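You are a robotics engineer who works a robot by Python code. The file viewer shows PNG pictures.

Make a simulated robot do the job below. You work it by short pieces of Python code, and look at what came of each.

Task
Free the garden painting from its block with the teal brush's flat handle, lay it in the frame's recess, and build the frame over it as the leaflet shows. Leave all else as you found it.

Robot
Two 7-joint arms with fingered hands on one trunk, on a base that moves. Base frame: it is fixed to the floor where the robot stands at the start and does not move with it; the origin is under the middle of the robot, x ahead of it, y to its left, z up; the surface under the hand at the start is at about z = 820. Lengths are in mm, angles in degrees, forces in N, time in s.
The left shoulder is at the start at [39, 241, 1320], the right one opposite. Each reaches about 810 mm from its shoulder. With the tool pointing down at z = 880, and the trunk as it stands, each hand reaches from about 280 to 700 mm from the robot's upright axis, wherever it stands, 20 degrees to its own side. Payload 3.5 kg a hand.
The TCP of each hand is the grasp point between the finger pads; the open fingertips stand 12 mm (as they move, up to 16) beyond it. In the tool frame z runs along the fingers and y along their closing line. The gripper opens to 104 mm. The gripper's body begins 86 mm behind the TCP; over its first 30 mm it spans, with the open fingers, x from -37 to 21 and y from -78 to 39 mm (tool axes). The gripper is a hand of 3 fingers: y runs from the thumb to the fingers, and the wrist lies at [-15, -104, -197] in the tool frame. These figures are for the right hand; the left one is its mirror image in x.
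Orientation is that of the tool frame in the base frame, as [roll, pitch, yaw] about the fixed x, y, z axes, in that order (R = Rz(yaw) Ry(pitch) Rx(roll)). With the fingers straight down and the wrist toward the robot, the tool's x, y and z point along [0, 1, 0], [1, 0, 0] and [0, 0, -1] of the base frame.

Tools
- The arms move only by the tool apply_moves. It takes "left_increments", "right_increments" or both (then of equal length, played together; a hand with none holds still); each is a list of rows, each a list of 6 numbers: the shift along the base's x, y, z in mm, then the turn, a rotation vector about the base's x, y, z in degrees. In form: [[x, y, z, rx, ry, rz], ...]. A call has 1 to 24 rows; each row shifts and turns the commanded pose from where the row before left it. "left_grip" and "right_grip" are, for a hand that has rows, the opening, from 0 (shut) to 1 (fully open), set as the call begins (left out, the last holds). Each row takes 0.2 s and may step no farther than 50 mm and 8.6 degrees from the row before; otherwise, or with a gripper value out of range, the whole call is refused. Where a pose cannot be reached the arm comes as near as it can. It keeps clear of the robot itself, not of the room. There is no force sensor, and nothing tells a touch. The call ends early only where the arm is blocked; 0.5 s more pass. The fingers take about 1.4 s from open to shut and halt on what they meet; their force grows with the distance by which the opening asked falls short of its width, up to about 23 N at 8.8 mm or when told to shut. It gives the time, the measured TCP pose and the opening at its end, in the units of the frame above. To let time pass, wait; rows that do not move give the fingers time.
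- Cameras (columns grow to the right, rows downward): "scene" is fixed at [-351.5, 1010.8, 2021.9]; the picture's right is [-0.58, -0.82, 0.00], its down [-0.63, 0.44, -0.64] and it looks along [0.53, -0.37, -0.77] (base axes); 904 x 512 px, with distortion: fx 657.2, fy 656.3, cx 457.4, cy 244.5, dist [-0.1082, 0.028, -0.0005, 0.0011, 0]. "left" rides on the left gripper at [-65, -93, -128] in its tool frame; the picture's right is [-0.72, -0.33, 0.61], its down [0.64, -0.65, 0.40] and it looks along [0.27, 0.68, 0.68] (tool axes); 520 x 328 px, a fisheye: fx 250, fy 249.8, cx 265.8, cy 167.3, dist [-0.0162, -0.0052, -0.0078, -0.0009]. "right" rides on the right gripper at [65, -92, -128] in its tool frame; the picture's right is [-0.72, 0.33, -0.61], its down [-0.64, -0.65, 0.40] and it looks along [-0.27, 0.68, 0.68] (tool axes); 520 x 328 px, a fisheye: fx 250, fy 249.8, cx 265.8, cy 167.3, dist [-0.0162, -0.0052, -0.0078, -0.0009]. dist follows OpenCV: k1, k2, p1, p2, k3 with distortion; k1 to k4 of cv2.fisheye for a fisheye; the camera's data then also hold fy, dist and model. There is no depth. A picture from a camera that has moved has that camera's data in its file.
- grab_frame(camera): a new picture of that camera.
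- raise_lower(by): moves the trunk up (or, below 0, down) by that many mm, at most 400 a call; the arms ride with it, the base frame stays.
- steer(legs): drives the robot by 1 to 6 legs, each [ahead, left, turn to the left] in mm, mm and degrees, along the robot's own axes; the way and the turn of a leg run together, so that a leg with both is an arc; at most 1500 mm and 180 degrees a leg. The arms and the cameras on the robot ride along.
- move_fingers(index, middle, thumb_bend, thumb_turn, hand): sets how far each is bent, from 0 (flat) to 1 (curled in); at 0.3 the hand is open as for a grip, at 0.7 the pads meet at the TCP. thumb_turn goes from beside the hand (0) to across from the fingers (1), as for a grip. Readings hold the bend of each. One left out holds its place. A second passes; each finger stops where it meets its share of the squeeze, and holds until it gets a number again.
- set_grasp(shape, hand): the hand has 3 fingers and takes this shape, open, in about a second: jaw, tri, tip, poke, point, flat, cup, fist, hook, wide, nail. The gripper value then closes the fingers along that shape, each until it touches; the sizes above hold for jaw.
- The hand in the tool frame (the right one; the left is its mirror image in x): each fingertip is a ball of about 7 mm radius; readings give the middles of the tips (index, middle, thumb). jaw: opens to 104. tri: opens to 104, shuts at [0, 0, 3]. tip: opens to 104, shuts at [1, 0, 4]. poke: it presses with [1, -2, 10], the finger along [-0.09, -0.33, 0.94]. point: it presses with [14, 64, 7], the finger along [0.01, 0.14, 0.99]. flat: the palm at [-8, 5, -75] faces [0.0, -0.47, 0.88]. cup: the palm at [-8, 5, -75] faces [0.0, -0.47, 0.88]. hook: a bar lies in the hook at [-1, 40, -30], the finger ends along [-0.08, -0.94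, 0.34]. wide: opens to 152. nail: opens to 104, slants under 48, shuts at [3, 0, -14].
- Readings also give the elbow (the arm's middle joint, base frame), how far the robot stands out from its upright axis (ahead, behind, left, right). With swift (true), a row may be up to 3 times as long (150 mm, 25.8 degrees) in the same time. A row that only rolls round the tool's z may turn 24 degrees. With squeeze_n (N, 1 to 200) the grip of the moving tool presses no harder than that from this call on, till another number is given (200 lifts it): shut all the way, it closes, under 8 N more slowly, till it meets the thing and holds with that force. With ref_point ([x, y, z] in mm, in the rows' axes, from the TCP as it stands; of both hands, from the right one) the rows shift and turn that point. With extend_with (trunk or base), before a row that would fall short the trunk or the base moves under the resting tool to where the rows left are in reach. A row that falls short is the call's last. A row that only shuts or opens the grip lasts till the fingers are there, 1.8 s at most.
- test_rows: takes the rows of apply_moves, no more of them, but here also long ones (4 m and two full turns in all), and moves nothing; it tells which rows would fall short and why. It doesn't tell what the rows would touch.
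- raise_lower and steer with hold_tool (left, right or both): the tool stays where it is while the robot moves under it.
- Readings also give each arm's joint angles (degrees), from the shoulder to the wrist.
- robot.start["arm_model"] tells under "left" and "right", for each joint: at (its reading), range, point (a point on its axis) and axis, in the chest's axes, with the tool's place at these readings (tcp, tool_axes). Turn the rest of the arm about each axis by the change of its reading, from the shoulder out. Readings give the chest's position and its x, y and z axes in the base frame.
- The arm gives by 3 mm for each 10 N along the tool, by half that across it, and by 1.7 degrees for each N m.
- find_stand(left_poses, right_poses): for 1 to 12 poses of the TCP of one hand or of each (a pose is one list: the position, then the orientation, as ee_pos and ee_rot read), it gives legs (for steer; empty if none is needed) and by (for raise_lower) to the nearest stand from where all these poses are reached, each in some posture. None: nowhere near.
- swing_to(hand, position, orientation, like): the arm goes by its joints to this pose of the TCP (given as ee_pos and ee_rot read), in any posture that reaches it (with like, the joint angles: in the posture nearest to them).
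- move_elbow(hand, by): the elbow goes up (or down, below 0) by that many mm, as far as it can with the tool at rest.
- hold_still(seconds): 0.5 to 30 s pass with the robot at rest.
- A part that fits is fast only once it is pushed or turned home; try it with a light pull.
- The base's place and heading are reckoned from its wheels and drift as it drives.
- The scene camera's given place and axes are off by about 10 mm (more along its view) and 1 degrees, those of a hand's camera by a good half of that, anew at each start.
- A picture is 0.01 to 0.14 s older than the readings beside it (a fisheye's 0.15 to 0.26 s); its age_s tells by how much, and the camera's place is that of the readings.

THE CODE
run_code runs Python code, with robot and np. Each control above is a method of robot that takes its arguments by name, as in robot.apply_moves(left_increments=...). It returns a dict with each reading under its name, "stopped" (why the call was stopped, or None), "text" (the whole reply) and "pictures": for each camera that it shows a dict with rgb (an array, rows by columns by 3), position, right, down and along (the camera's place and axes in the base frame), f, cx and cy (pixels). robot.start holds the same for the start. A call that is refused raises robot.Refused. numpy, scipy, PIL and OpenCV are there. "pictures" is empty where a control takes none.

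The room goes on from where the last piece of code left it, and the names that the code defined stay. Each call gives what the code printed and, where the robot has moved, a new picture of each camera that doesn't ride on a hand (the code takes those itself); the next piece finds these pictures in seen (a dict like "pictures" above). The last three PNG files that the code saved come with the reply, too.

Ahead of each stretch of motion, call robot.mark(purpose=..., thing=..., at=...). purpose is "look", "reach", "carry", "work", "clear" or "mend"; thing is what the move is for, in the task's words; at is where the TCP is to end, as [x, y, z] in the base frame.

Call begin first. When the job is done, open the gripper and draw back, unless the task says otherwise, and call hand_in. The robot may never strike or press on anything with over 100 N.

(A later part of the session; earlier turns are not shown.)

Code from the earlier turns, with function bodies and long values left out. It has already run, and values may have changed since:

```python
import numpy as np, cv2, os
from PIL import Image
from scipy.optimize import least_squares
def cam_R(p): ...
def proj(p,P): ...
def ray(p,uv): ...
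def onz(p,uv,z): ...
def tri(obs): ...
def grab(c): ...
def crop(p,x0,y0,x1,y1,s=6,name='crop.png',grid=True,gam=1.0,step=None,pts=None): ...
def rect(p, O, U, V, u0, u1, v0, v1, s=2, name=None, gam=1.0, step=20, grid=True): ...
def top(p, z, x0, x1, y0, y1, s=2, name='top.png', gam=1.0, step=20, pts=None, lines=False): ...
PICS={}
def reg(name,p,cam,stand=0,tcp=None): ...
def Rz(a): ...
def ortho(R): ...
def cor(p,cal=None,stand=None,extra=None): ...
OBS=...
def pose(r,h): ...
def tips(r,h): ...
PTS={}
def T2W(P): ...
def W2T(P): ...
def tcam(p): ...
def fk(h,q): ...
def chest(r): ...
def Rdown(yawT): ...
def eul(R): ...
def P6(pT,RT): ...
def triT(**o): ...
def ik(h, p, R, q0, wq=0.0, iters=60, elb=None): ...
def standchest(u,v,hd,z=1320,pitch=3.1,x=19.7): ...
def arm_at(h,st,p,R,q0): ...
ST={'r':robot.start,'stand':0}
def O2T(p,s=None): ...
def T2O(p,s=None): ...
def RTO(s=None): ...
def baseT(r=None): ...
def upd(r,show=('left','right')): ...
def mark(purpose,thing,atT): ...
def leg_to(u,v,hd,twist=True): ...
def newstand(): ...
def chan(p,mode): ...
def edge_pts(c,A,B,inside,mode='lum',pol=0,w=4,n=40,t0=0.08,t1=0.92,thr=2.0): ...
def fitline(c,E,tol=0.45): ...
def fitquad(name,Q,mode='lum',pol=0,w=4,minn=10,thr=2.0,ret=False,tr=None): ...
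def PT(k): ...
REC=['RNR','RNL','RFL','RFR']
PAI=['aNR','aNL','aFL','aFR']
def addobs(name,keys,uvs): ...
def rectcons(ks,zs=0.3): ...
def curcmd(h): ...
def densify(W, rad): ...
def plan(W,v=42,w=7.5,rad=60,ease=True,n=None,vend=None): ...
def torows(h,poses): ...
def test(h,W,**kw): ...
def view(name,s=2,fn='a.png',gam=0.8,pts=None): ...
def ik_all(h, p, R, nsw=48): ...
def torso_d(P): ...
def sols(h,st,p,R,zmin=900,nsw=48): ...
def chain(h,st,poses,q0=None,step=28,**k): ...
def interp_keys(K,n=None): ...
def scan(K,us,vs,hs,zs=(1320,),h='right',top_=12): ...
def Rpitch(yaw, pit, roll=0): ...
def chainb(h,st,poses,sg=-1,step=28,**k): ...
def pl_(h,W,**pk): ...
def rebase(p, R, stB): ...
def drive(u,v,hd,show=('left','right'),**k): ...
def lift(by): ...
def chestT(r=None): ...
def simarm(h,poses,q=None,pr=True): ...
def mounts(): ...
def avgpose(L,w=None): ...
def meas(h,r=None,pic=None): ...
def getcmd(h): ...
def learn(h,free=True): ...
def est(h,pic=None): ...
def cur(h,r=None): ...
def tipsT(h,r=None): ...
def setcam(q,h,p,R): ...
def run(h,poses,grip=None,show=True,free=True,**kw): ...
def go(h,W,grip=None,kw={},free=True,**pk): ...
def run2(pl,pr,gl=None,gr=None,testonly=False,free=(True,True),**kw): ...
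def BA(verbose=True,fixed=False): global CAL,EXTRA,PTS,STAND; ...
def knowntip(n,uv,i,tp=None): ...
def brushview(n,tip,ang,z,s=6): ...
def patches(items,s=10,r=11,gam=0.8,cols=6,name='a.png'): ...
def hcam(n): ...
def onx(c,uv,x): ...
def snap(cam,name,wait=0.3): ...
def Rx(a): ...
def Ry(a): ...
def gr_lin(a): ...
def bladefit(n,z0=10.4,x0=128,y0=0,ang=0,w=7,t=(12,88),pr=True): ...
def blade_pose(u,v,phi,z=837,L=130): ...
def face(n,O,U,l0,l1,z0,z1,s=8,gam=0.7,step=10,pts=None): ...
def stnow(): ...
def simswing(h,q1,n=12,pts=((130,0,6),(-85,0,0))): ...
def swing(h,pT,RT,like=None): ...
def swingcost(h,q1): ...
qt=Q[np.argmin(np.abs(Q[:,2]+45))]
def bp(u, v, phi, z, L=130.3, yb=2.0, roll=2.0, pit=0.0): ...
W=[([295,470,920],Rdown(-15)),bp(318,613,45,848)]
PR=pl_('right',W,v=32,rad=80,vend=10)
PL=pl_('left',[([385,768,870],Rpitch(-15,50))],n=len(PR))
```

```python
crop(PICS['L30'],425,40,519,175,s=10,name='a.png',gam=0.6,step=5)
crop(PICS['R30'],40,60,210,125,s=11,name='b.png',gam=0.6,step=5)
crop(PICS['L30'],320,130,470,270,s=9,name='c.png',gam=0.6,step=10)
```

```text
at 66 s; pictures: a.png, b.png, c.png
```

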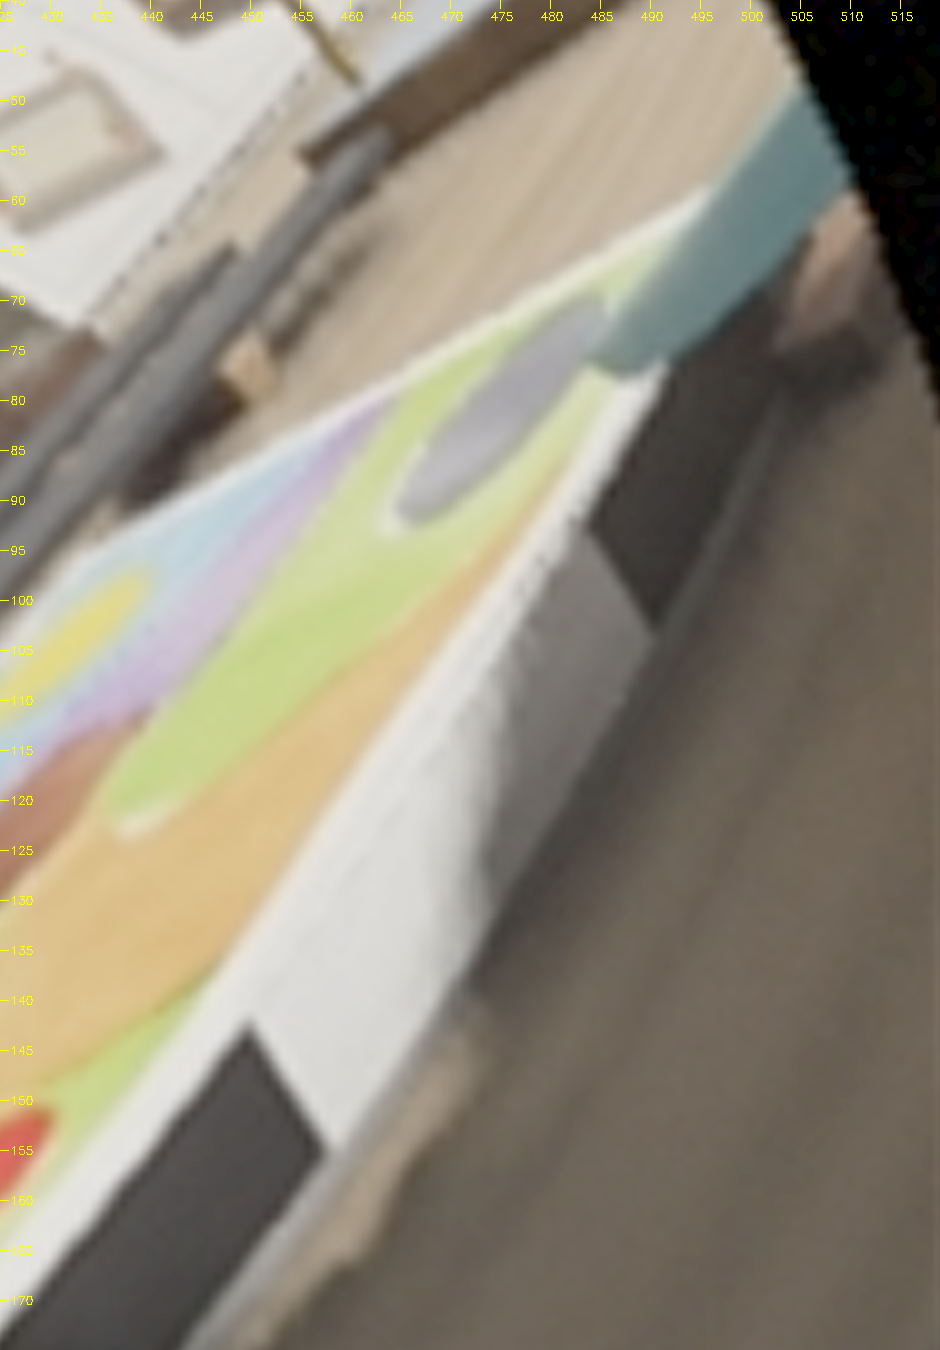

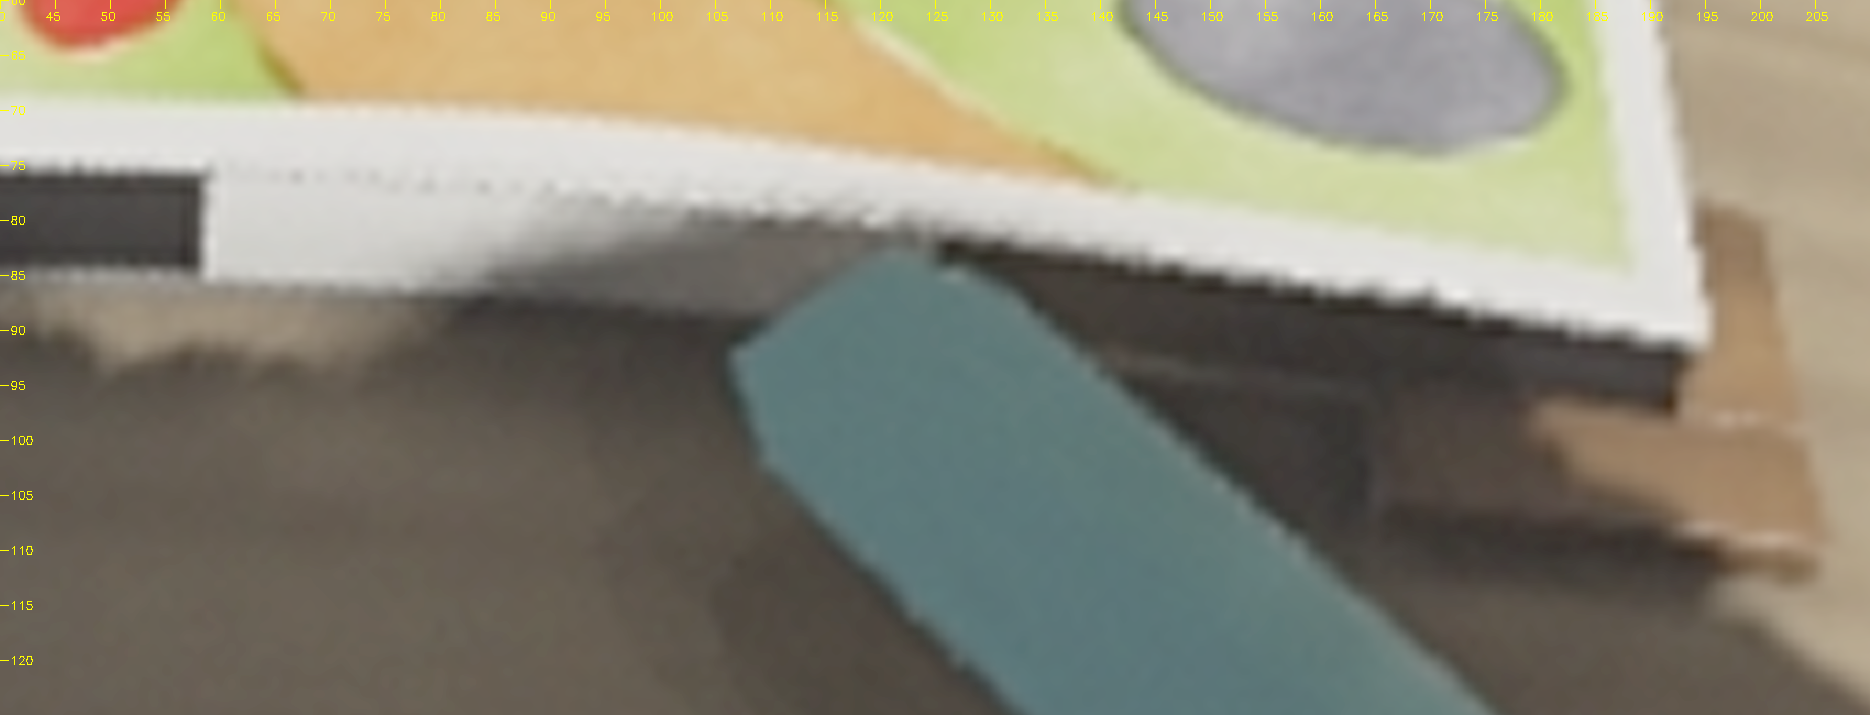

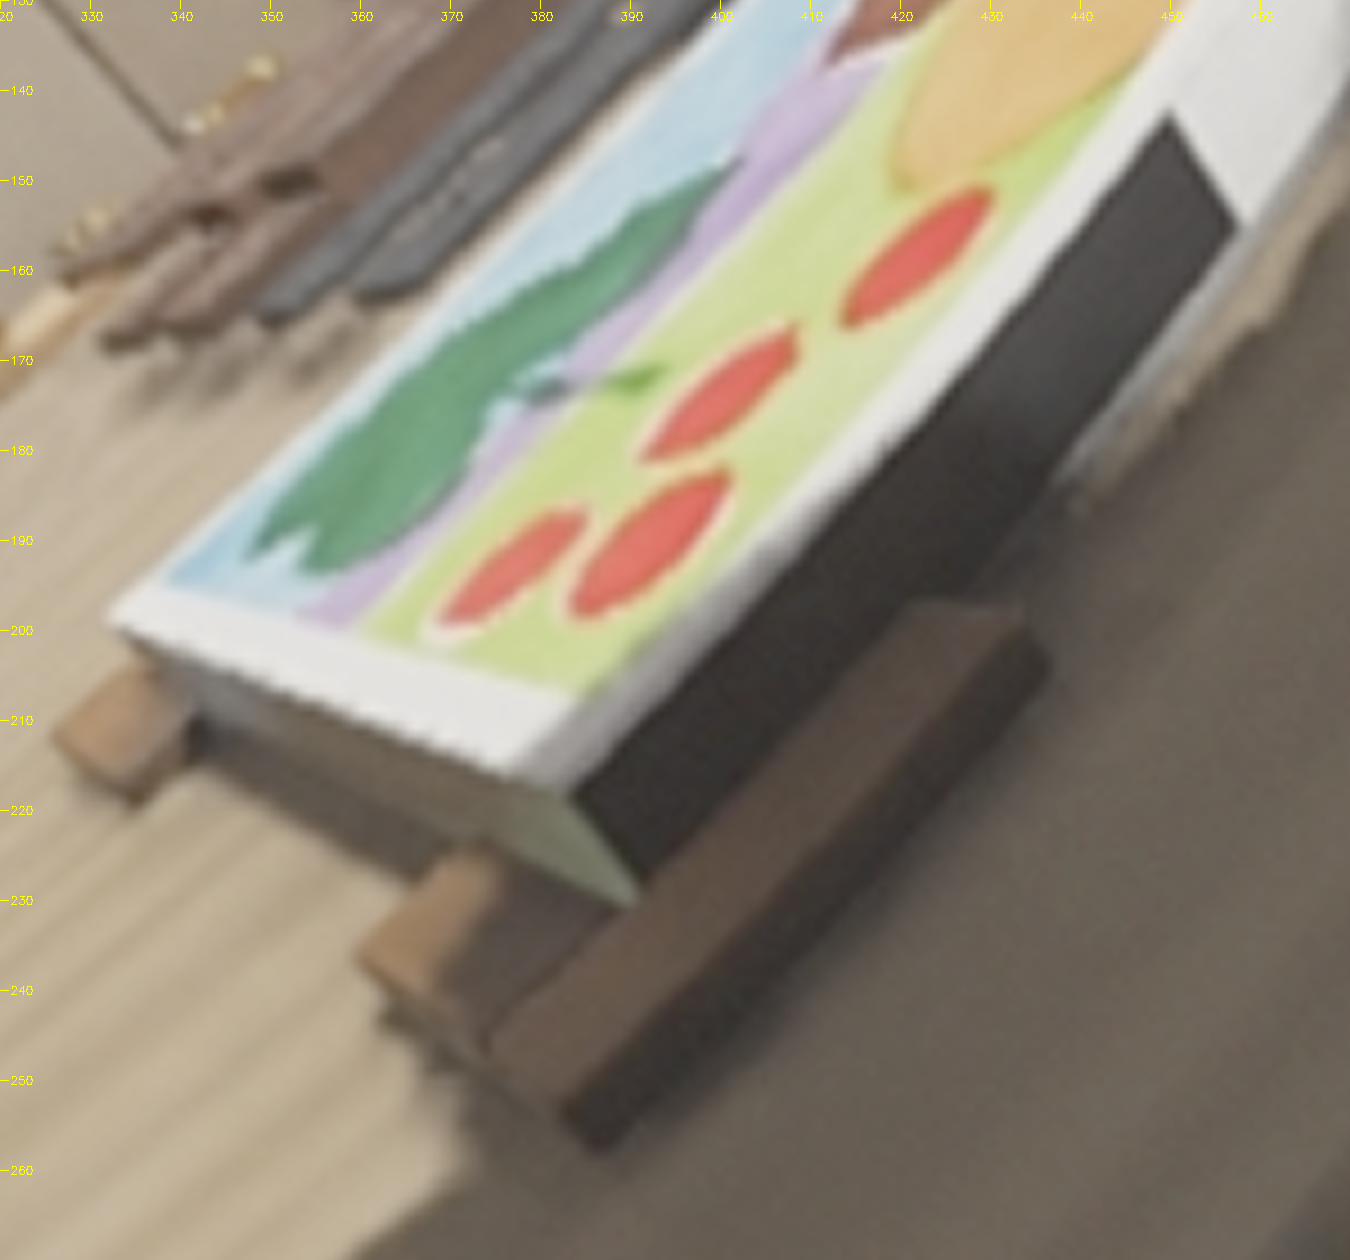

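```python
addobs('L30',['gpTL','gpBL','gpTR','gpBR','aNL','aFL'],[(449.8,142),(457.7,155.3),(483.5,93),(490.3,103.7),(383,218.5),(331.5,199)])
addobs('R30',['gpTL','gpBL','gpTR','aNR'],[(58.8,75.7),(58.3,84.7),(125,81.3),(195.3,91.3)])
addobs('L28',['gpTL','gpBL','gpTR','gpBR'],[(432.7,208.7),(436.3,215),(446.7,177),(450.7,184)])
addobs('L30',['lfTL','pFLt'],[(343,27.3),(446.5,32.5)]); addobs('R30',['OFL','pFLt','pFRt'],[(276,23),(299,18),(263+0,0)][:2]+[None])
OBS['pFLt'].pop('L30');OBS['pFLt'].pop('R30');OBS['OFL'].pop('R30')
sol=BA()
for k in PAI+['gpTL','gpBL','gpTR','gpBR']: print(k,PT(k).round(1))
print(EXTRA['L30'].round(2),EXTRA['R30'].round(2))
def tcx(n): return tcam({k:v for k,v in cor(n,extra=EXTRA.get(n)).items() if k!='cam'})
for a,b in(((121.5,82),(484,75.5)),((106.3,92),(488,78))):
    X,e=tri([(tcx('R30'),a),(tcx('L30'),b)]); p,R=cur('right'); print(X.round(1),e,'tool',(R.T@(X-p)).round(1))
im=rect(tcx('R30'),[335,0,844],[0,-1,0],[0,0,-1],-690,-530,0,30,11,gam=0.7); im2=rect(tcx('L30'),[335,0,844],[0,-1,0],[0,0,-1],-690,-530,0,30,11,gam=0.7)
for I in(im,im2):
    for z in range(816,844,2): cv2.line(I,(0,int((844-z)*11)),(8,int((844-z)*11)),(255,255,0)); cv2.putText(I,str(z),(10,int((844-z)*11)+4),0,0.35,(255,255,0))
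Image.fromarray(np.vstack([im,im2])).save('a.png')
```

```text
cost 78.4 500 234
scene [-5.44 -2.    3.75  0.26  0.5   0.22]
left [ 1.93  0.54  3.62  0.56 -0.54 -0.56]
right [ 0.29  1.74  4.69  0.62  0.33 -0.13]
stand 3 [10.84 13.55 -1.29]
aNR [334.9 542.9 832.4]
aNL [335.3 719.  832.2]
aFL [461.5 718.7 832.4]
aFR [461.1 542.6 832.4]
gpTL [337.2 657.2 831.1]
gpBL [337.5 657.3 821.3]
gpTR [336.4 603.  831.2]
gpBR [331.1 609.7 824.7]
[ 0.14  0.45 -0.28  0.03 -0.08 -0.07] [-0.19 -0.18 -0.41 -0.01  0.04 -0.01]
[323.  608.1 843.3] [array([0.2, 0.8]), array([-0.8, -0.1])] tool [129.9   7.9   6.3]
[313.  618.5 843.6] [array([0.1, 0.4]), array([-0.4, -0.1])] tool [130.3  -6.5   5.5]
at 66 s; pictures: a.png
```

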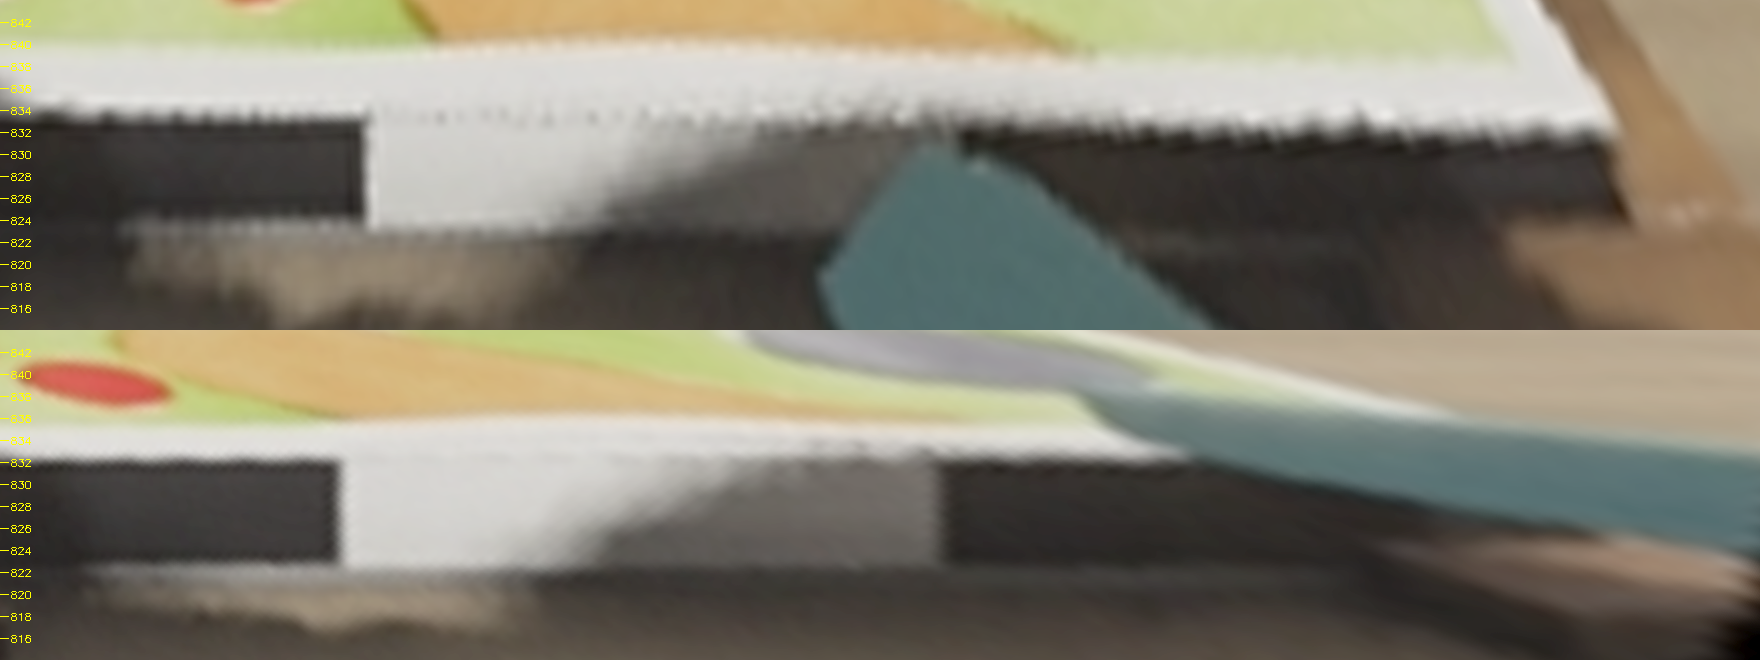

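```python
TIP=np.array([130.1,0.7,5.9])
def bp(u,v,phi,z,roll=2.0,pit=0.0):
    # tool pose that puts the top of the blade tip's middle at (u,v,z); pit>0 lowers the tip
    R=Rz(phi)@Ry(pit)@Rx(-roll)@Rdown(-90); return np.array([u,v,z])-R@TIP,R
def tipnow():
    p,R=cur('right'); return p+R@TIP
print(tipnow(),curcmd('right')[0],cur('right')[0])
go('right',[bp(326,627,45,832.2,pit=0.6)],v=8)
snap('right','R31');snap('left','L31'); bladefit('R31',z0=5.9,ang=0,y0=1,x0=130)
def faces(ns,u=335,v0=690,v1=530,z0=816,z1=846,s=11,fn='a.png',gam=0.7):
    L=[]
    for n in ns:
        I=rect(tcam(n),[u,0,z1],[0,-1,0],[0,0,-1],-v0,-v1,0,z1-z0,s,gam=gam)
        for z in range(z0,z1,2): cv2.line(I,(0,int((z1-z)*s)),(8,int((z1-z)*s)),(255,255,0)); cv2.putText(I,str(z),(10,int((z1-z)*s)+4),0,0.35,(255,255,0))
        for v in range(int(v1//10*10)+10,v0,10): cv2.line(I,(int((v0-v)*s),0),(int((v0-v)*s),8),(255,255,0)); cv2.putText(I,str(v),(int((v0-v)*s)-10,20),0,0.35,(255,255,0))
        L.append(I)
    Image.fromarray(np.vstack(L)).save(fn)
print(tipnow())
crop(PICS['L31'],440,75,510,160,s=12,name='a.png',gam=0.6,step=5)
crop(PICS['R31'],70,60,170,115,s=12,name='b.png',gam=0.6,step=5)
```

```text
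[317.99196767 613.31082422 843.44560216] [225.14762998 522.23286635 848.59091735] [225.4655719  521.82174461 848.9159219 ]
right t 66.6 [233.7 535.3 840.3] z [ 0.019 -0.029 -0.999] y [ 0.708 -0.705  0.034] w 18.1 elb [  4. 366. 978.] q [13, 5, -45, 105, -31, -114, 90]
   err [ 0.4 -0.6  1.2] [ 0.27 -0.14  0.12]
R31 tip x 130.6 y 4.6 ang 1.67 width tip 21.51 root 22.16 y at TCP 0.8
[326.18887405 626.72564407 833.49312518]
at 67 s; pictures: scene, a.png, b.png
```

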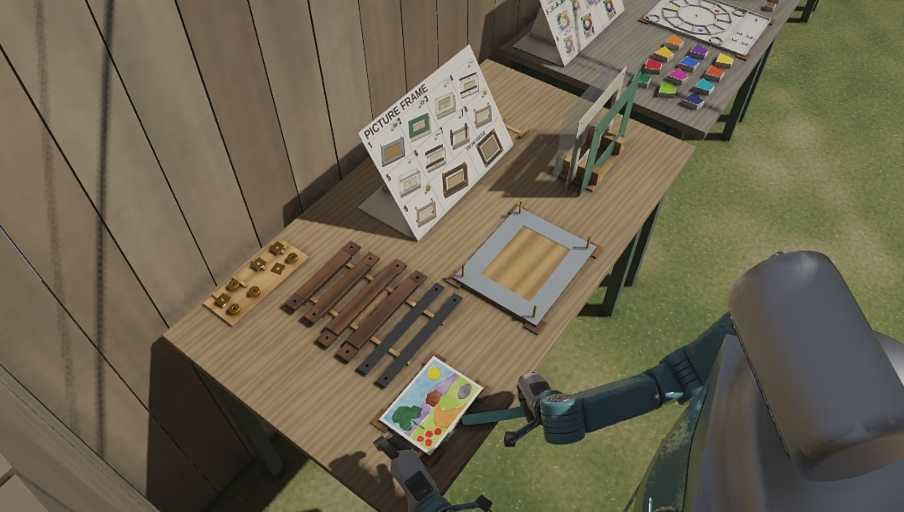

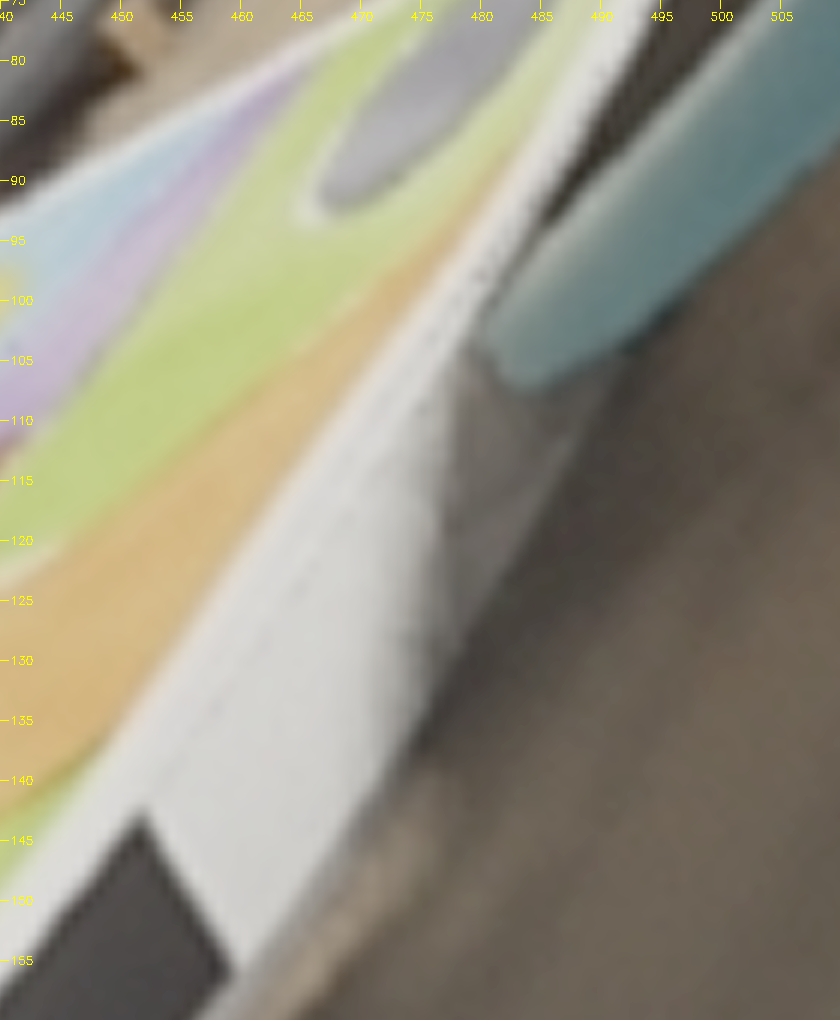

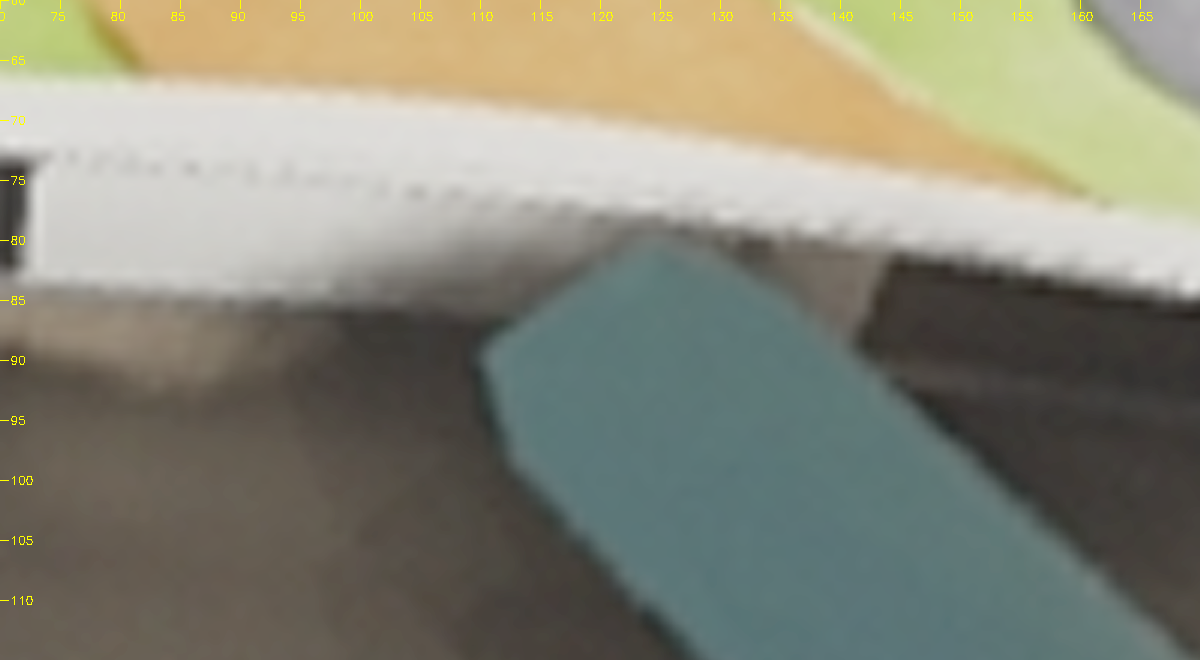

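```python
def local(n,obs,sig=np.array([1,1,1,.15,.15,.15]),pr=True):
    X=np.array([PTS[k] if isinstance(k,str) else T2W(k) for k,_ in obs]); uv=np.array([u for _,u in obs],float)
    f=lambda e: np.r_[(proj(cor(n,extra=e),X)-uv).ravel()/0.3,e/sig]
    s=least_squares(f,np.zeros(6),loss='soft_l1'); EXTRA[n]=s.x
    if pr: print(n,'extra',s.x.round(2),'res',np.abs(s.fun[:-6]*0.3).max().round(2))
    return tcx(n)
addobs('R31',['gpTL','gpBL','gpTR','gpBR'],[(73,73),(72,83.3),(144.3,81.3),(141,89)]); addobs('L31',['gpTL','gpBL'],[(451.7,142.5),(459.3,155.7)])
o=fitquad('L31',[PT(k) for k in PAI],'blue',1,w=3.5); addobs('L31',['aNL','aFL'],o[1:3])
PICS['L31']['sig']=2; PICS['L30']['sig']=2
sol=BA()
for k in ['aNR','aNL','gpTL','gpBL','gpTR','gpBR']: print(k,PT(k).round(1))
print(EXTRA['L31'].round(2),EXTRA['R31'].round(2))
for a,b in(((124.5,79.3),(479.5,103)),((110,89.3),(484,108))):
    X,e=tri([(tcx('R31'),a),(tcx('L31'),b)]); p,R=cur('right'); print(X.round(1),e,'tool',(R.T@(X-p)).round(1))
```

```text
L31 [(30, np.float64(0.18)), (40, np.float64(0.13)), (36, np.float64(0.21)), (40, np.float64(0.1))] [[1.2, -1.5], [0.4, -0.8], [-0.2, -0.8], [-2.1, 0.4]]
cost 81.5 528 246
scene [-5.25 -2.07  3.91  0.26  0.51  0.24]
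left [ 1.97  0.51  3.94  0.57 -0.54 -0.54]
right [ 0.4   1.95  5.07  0.61  0.34 -0.14]
stand 3 [10.92 13.37 -1.27]
aNR [334.9 542.7 832.2]
aNL [335.2 718.8 832. ]
gpTL [337.1 657.1 830.9]
gpBL [337.3 657.1 821.1]
gpTR [336.3 602.8 830.9]
gpBR [336.7 602.5 821.4]
[ 0.07  0.48  0.21  0.08 -0.05 -0.01] [ 0.06  0.25  0.13  0.03 -0.01  0.  ]
[334.1 618.1 831.9] [array([0.1, 0.7]), array([-0.7, -0.1])] tool [129.8  12.5   7.8]
[323.8 628.2 831.9] [array([0.1, 0.6]), array([-0.6, -0.1])] tool [129.7  -1.9   7.4]
at 67 s; pictures: none, as the robot has not moved
```

```python
p,R=curcmd('right'); mark('work','garden painting',p+[14,14,0])
go('right',[(p+[6.5,8.5,-0.2],R)],v=4,free=False)
snap('right','R32');snap('left','L32')
try: bladefit('R32',z0=7.5,ang=1.5,y0=5,x0=130,t=(25,88))
except Exception as e: print(e)
crop(PICS['L32'],440,75,510,160,s=12,name='a.png',gam=0.6,step=5)
crop(PICS['R32'],70,55,170,115,s=12,name='b.png',gam=0.6,step=5)
```

```text
right t 67.8 [239.8 543.5 840.8] z [ 0.02  -0.027 -0.999] y [ 0.708 -0.705  0.033] w 18.1 elb [ 10. 375. 980.] q [15, 4, -45, 103, -31, -113, 90]
   err [-0.1 -0.4  1.1] [ 0.2  -0.12  0.05]
R32 tip x 130.5 y 1.2 ang -0.26 width tip 22.06 root 22.06 y at TCP 1.8
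at 68 s; pictures: scene, a.png, b.png
```

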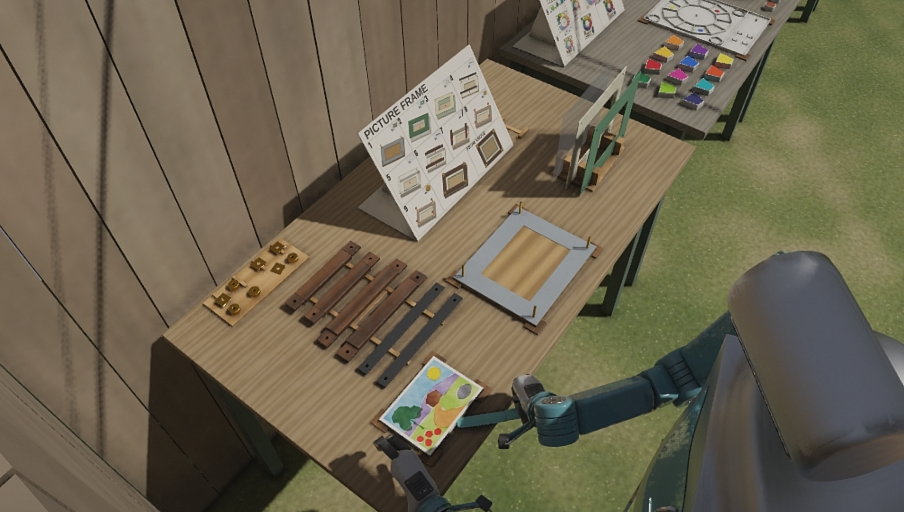

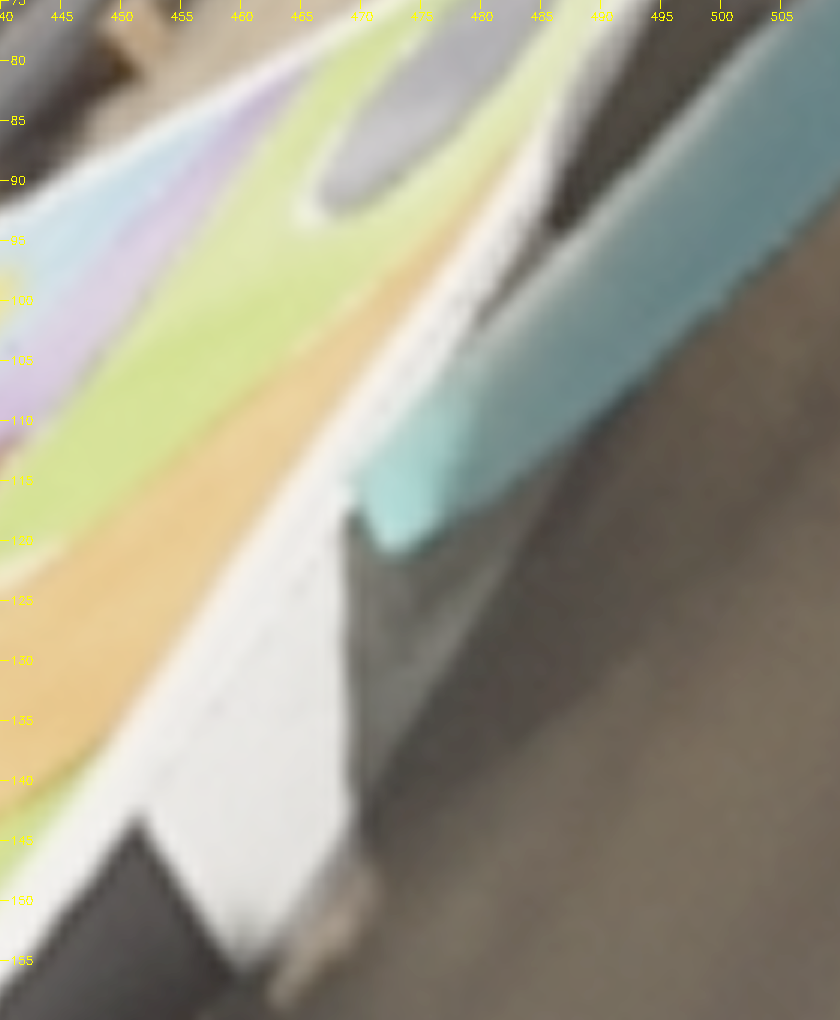

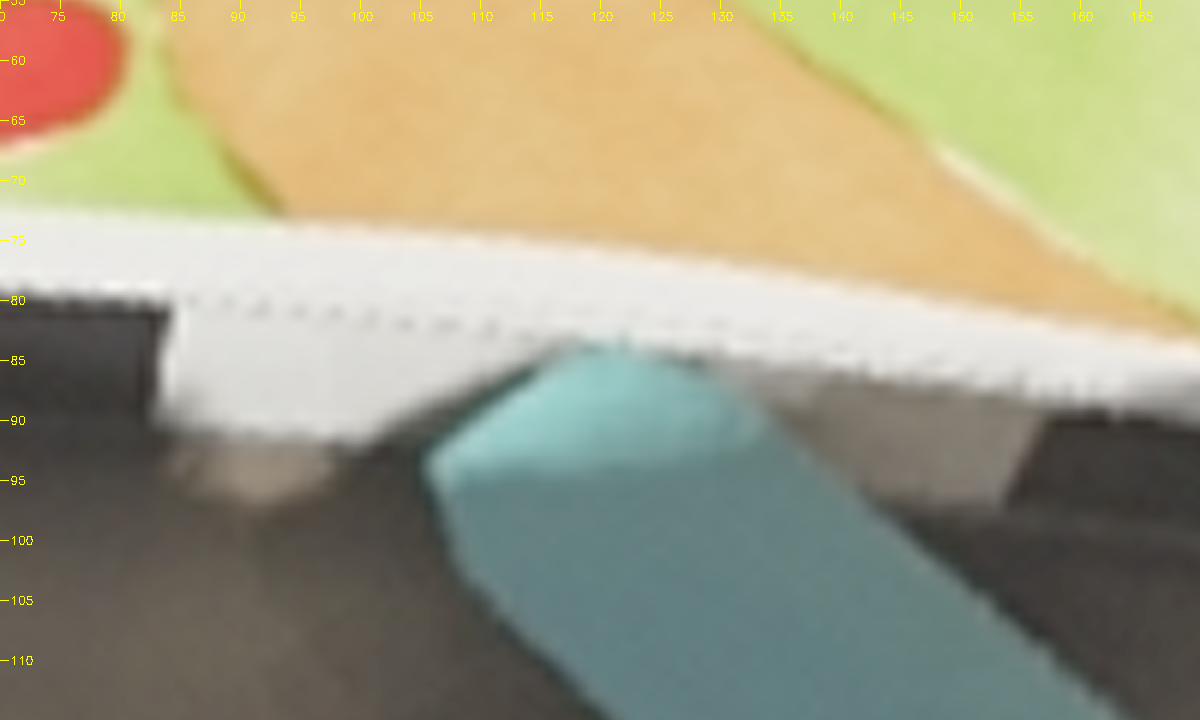

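```python
p,R=curcmd('right')
go('right',[(p+[6.5,4.5,0],R)],v=4,free=False)
snap('right','R33');snap('left','L33')
try: bladefit('R33',z0=7.5,ang=0,y0=1,x0=130,t=(25,88),w=9)
except Exception as e: print(e)
print(ST['r']['right_fingertips'])
crop(PICS['L33'],440,75,510,160,s=12,name='a.png',gam=0.6,step=5)
crop(PICS['R33'],70,55,170,125,s=12,name='b.png',gam=0.6,step=5)
```

```text
right t 68.6 [246.6 549.  841.2] z [ 0.019 -0.027 -0.999] y [ 0.709 -0.705  0.033] w 18.1 elb [ 14. 386. 978.] q [16, 3, -44, 101, -31, -113, 90]
   err [0.2 0.7 1.6] [ 0.22 -0.07  0.08]
R33 tip x 130.6 y 3.7 ang 0.79 width tip 22.09 root 22.24 y at TCP 1.9
[[5.3, 16.8, 4.6], [-11.2, 16.3, 3.8], [0.4, -16.4, 3.0]]
at 69 s; pictures: scene, a.png, b.png
```

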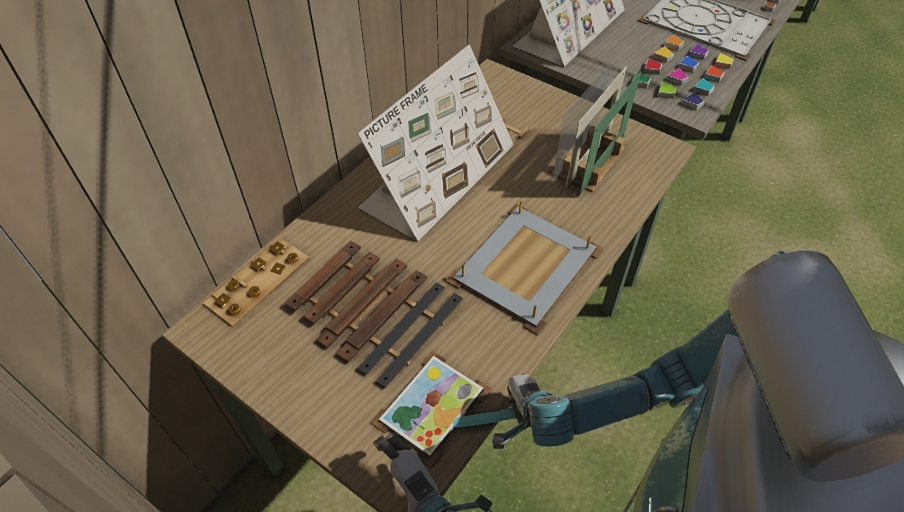

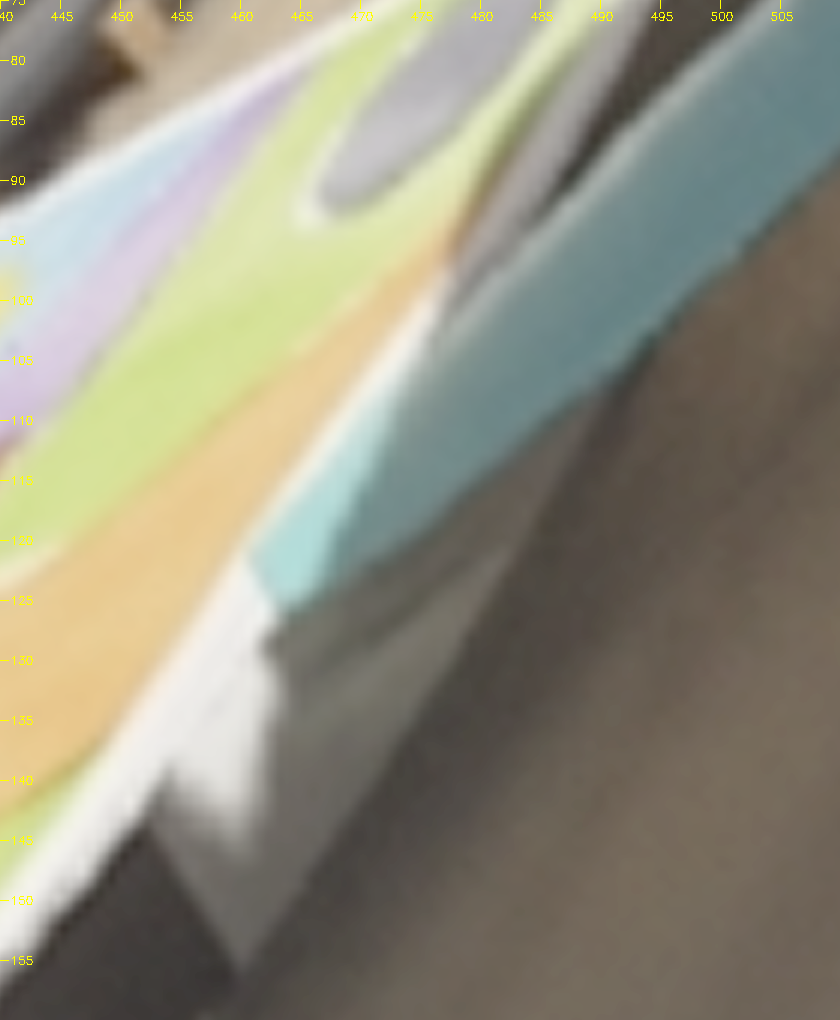

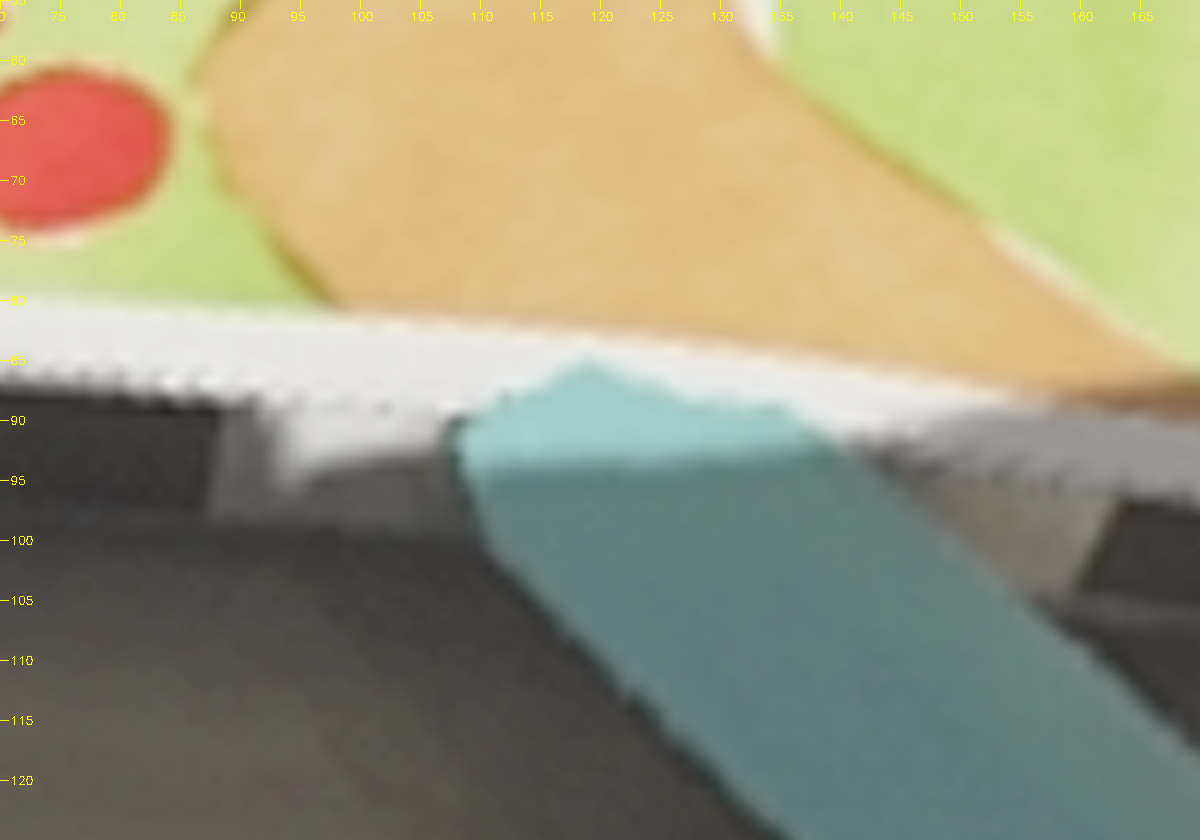

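```python
cR_=local('R33',[('gpTL',(88.5,88)),('gpBL',(87,97.7)),('gpTR',(163.3,96.7)),('gpBR',(159.7,104.5))])
cL_=local('L33',[('gpTL',(451.7,142.5)),('gpBL',(459.5,155.7))]+[(k,OBS[k]['L31']) for k in('aNL','aFL')],sig=np.array([1,1,1,.15,.15,.15]))
X,e=tri([(cR_,(107.7,90.5)),(cL_,(463,126.5))]); p,R=cur('right'); print(X.round(1),e,'tool',(R.T@(X-p)).round(1))
# blade edges as lines from both cameras
def line3(nA,cA,nB,cB,A,B,ins,mode=gr_lin):
    N=[]
    for c in(cA,cB):
        E=edge_pts(c,A,B,ins,mode,1,w=5,t0=0,t1=1,n=30,thr=1); n,inl,rms=fitline(c,E); N.append((n,c['position'])); 
    out=[]
    for P in(A,B):
        d=np.array(B)-np.array(A); M=np.array([N[0][0],N[1][0],d]); out.append(np.linalg.solve(M,[N[0][0]@N[0][1],N[1][0]@N[1][1],d@P]))
    return np.array(out)
for y in(-7.3,14.7):
    A=p+R@[105 if y<0 else 100,y,7.5]; B=p+R@[80,y,7.5]
    try: print(y,line3('R33',cR_,'L33',cL_,A,B,p+R@[90,3.7,7.5]).round(1))
    except Exception as e: print(e)
faces(['R31','R32','R33','L31','L33'],v0=680,v1=580,s=14,z0=822,z1=842)
```

```text
R33 extra [-1.49  1.11  2.22  0.04  0.03  0.06] res 0.39
L33 extra [ 0.08  0.48  0.35  0.09 -0.05 -0.  ] res 0.12
[335.3 643.5 831.9] [array([0.1, 0.3]), array([-0.3,  0. ])] tool [129.6  -4.    8.5]
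-7.3 [[314.9 629.1 832. ]
 [296.7 611.9 832.6]]
14.7 [[325.7 611.3 834.5]
 [311.2 597.5 834.8]]
at 69 s; pictures: a.png
```

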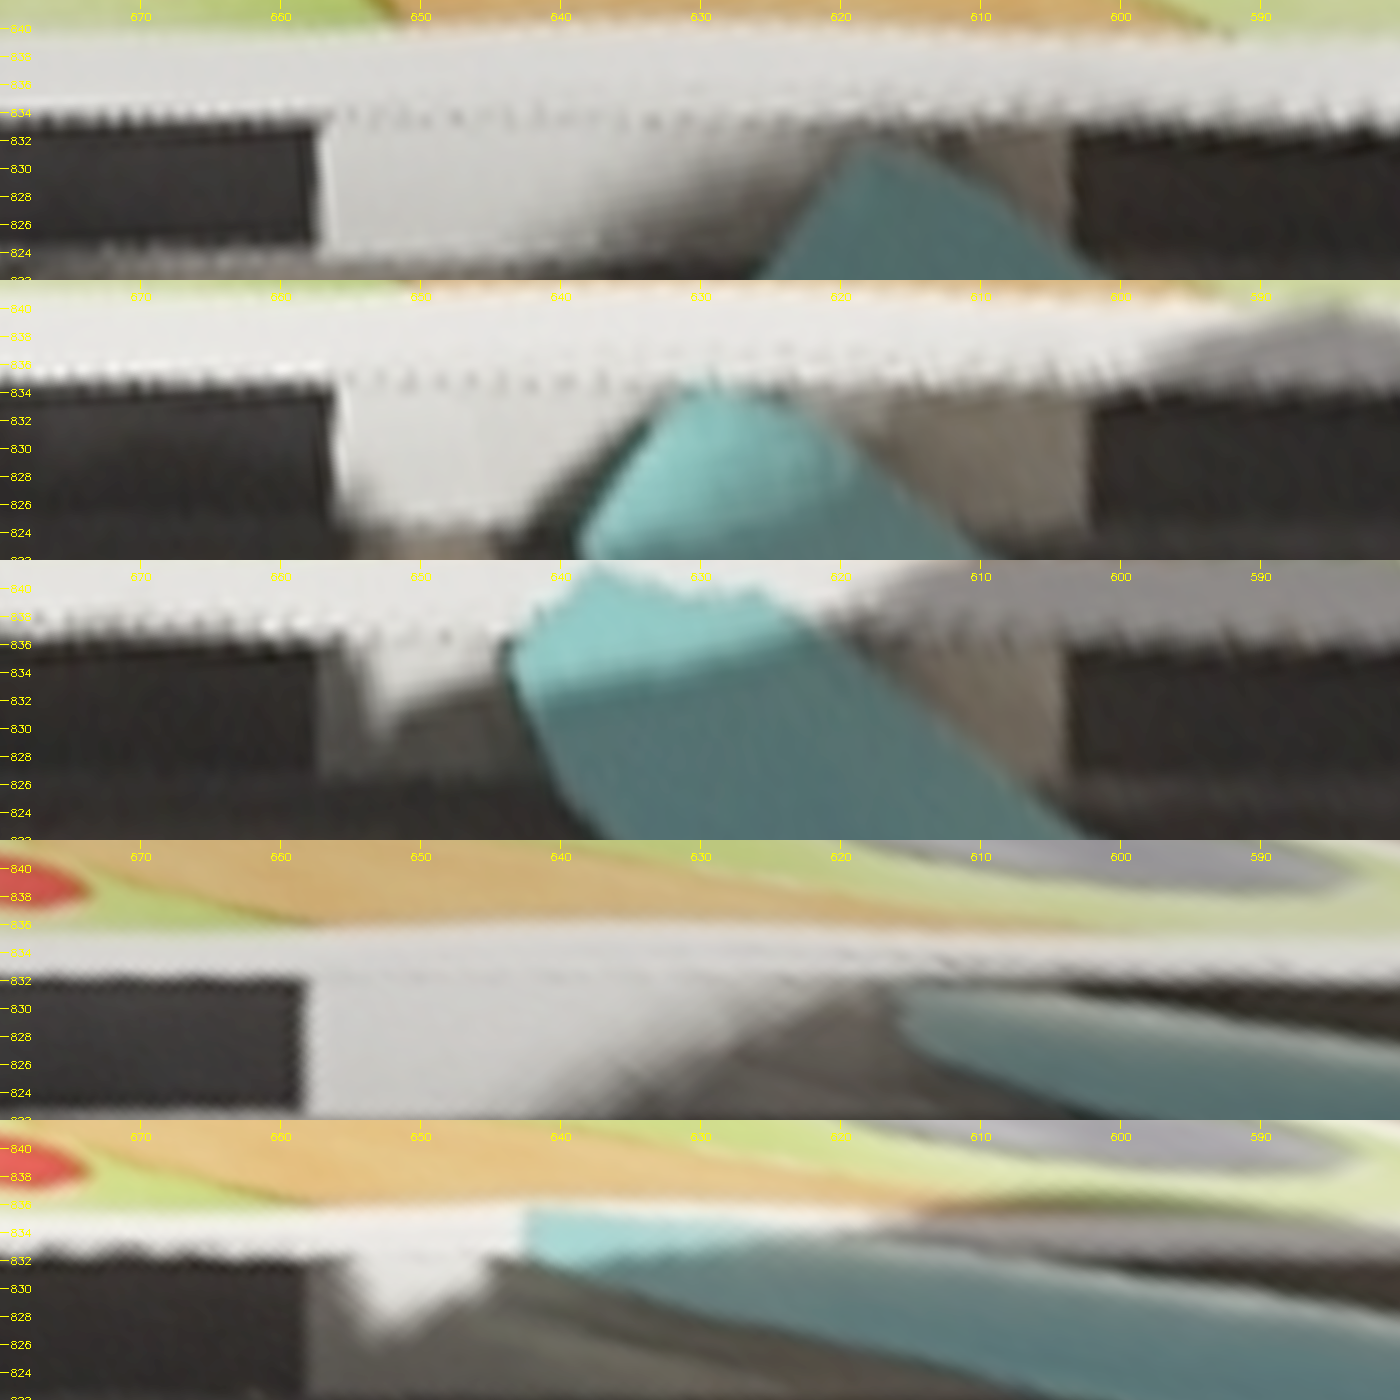

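```python
p,R=curcmd('right'); print(p)
go('right',[(p+[-13,-12,0],R),(p+[-13,-12,-2.0],R),(p+[-2,-1,-2.0],R)],v=6,rad=1,free=False)
snap('right','R34');snap('left','L34')
try: bladefit('R34',z0=7.5,ang=0,y0=1,x0=130,t=(25,88),w=9)
except Exception as e: print(e)
print(ST['r']['right_fingertips'])
crop(PICS['L34'],440,75,510,160,s=12,name='a.png',gam=0.6,step=5)
crop(PICS['R34'],70,55,170,125,s=12,name='b.png',gam=0.6,step=5)
```

```text
[246.37629661 548.3782944  839.62913006]
right t 70.3 [243.3 547.8 838.2] z [ 0.012 -0.033 -0.999] y [ 0.71  -0.704  0.031] w 18.1 elb [ 16. 381. 979.] q [15, 3, -44, 101, -31, -112, 90]
   err [-1.1  0.4  0.6] [-0.13  0.38  0.14]
R34 tip x 130.6 y -2.4 ang -1.86 width tip 22.05 root 22.05 y at TCP 1.9
[[5.5, 15.2, 3.5], [-10.6, 17.1, 3.2], [-0.6, -16.3, 3.7]]
at 70 s; pictures: scene, a.png, b.png
```

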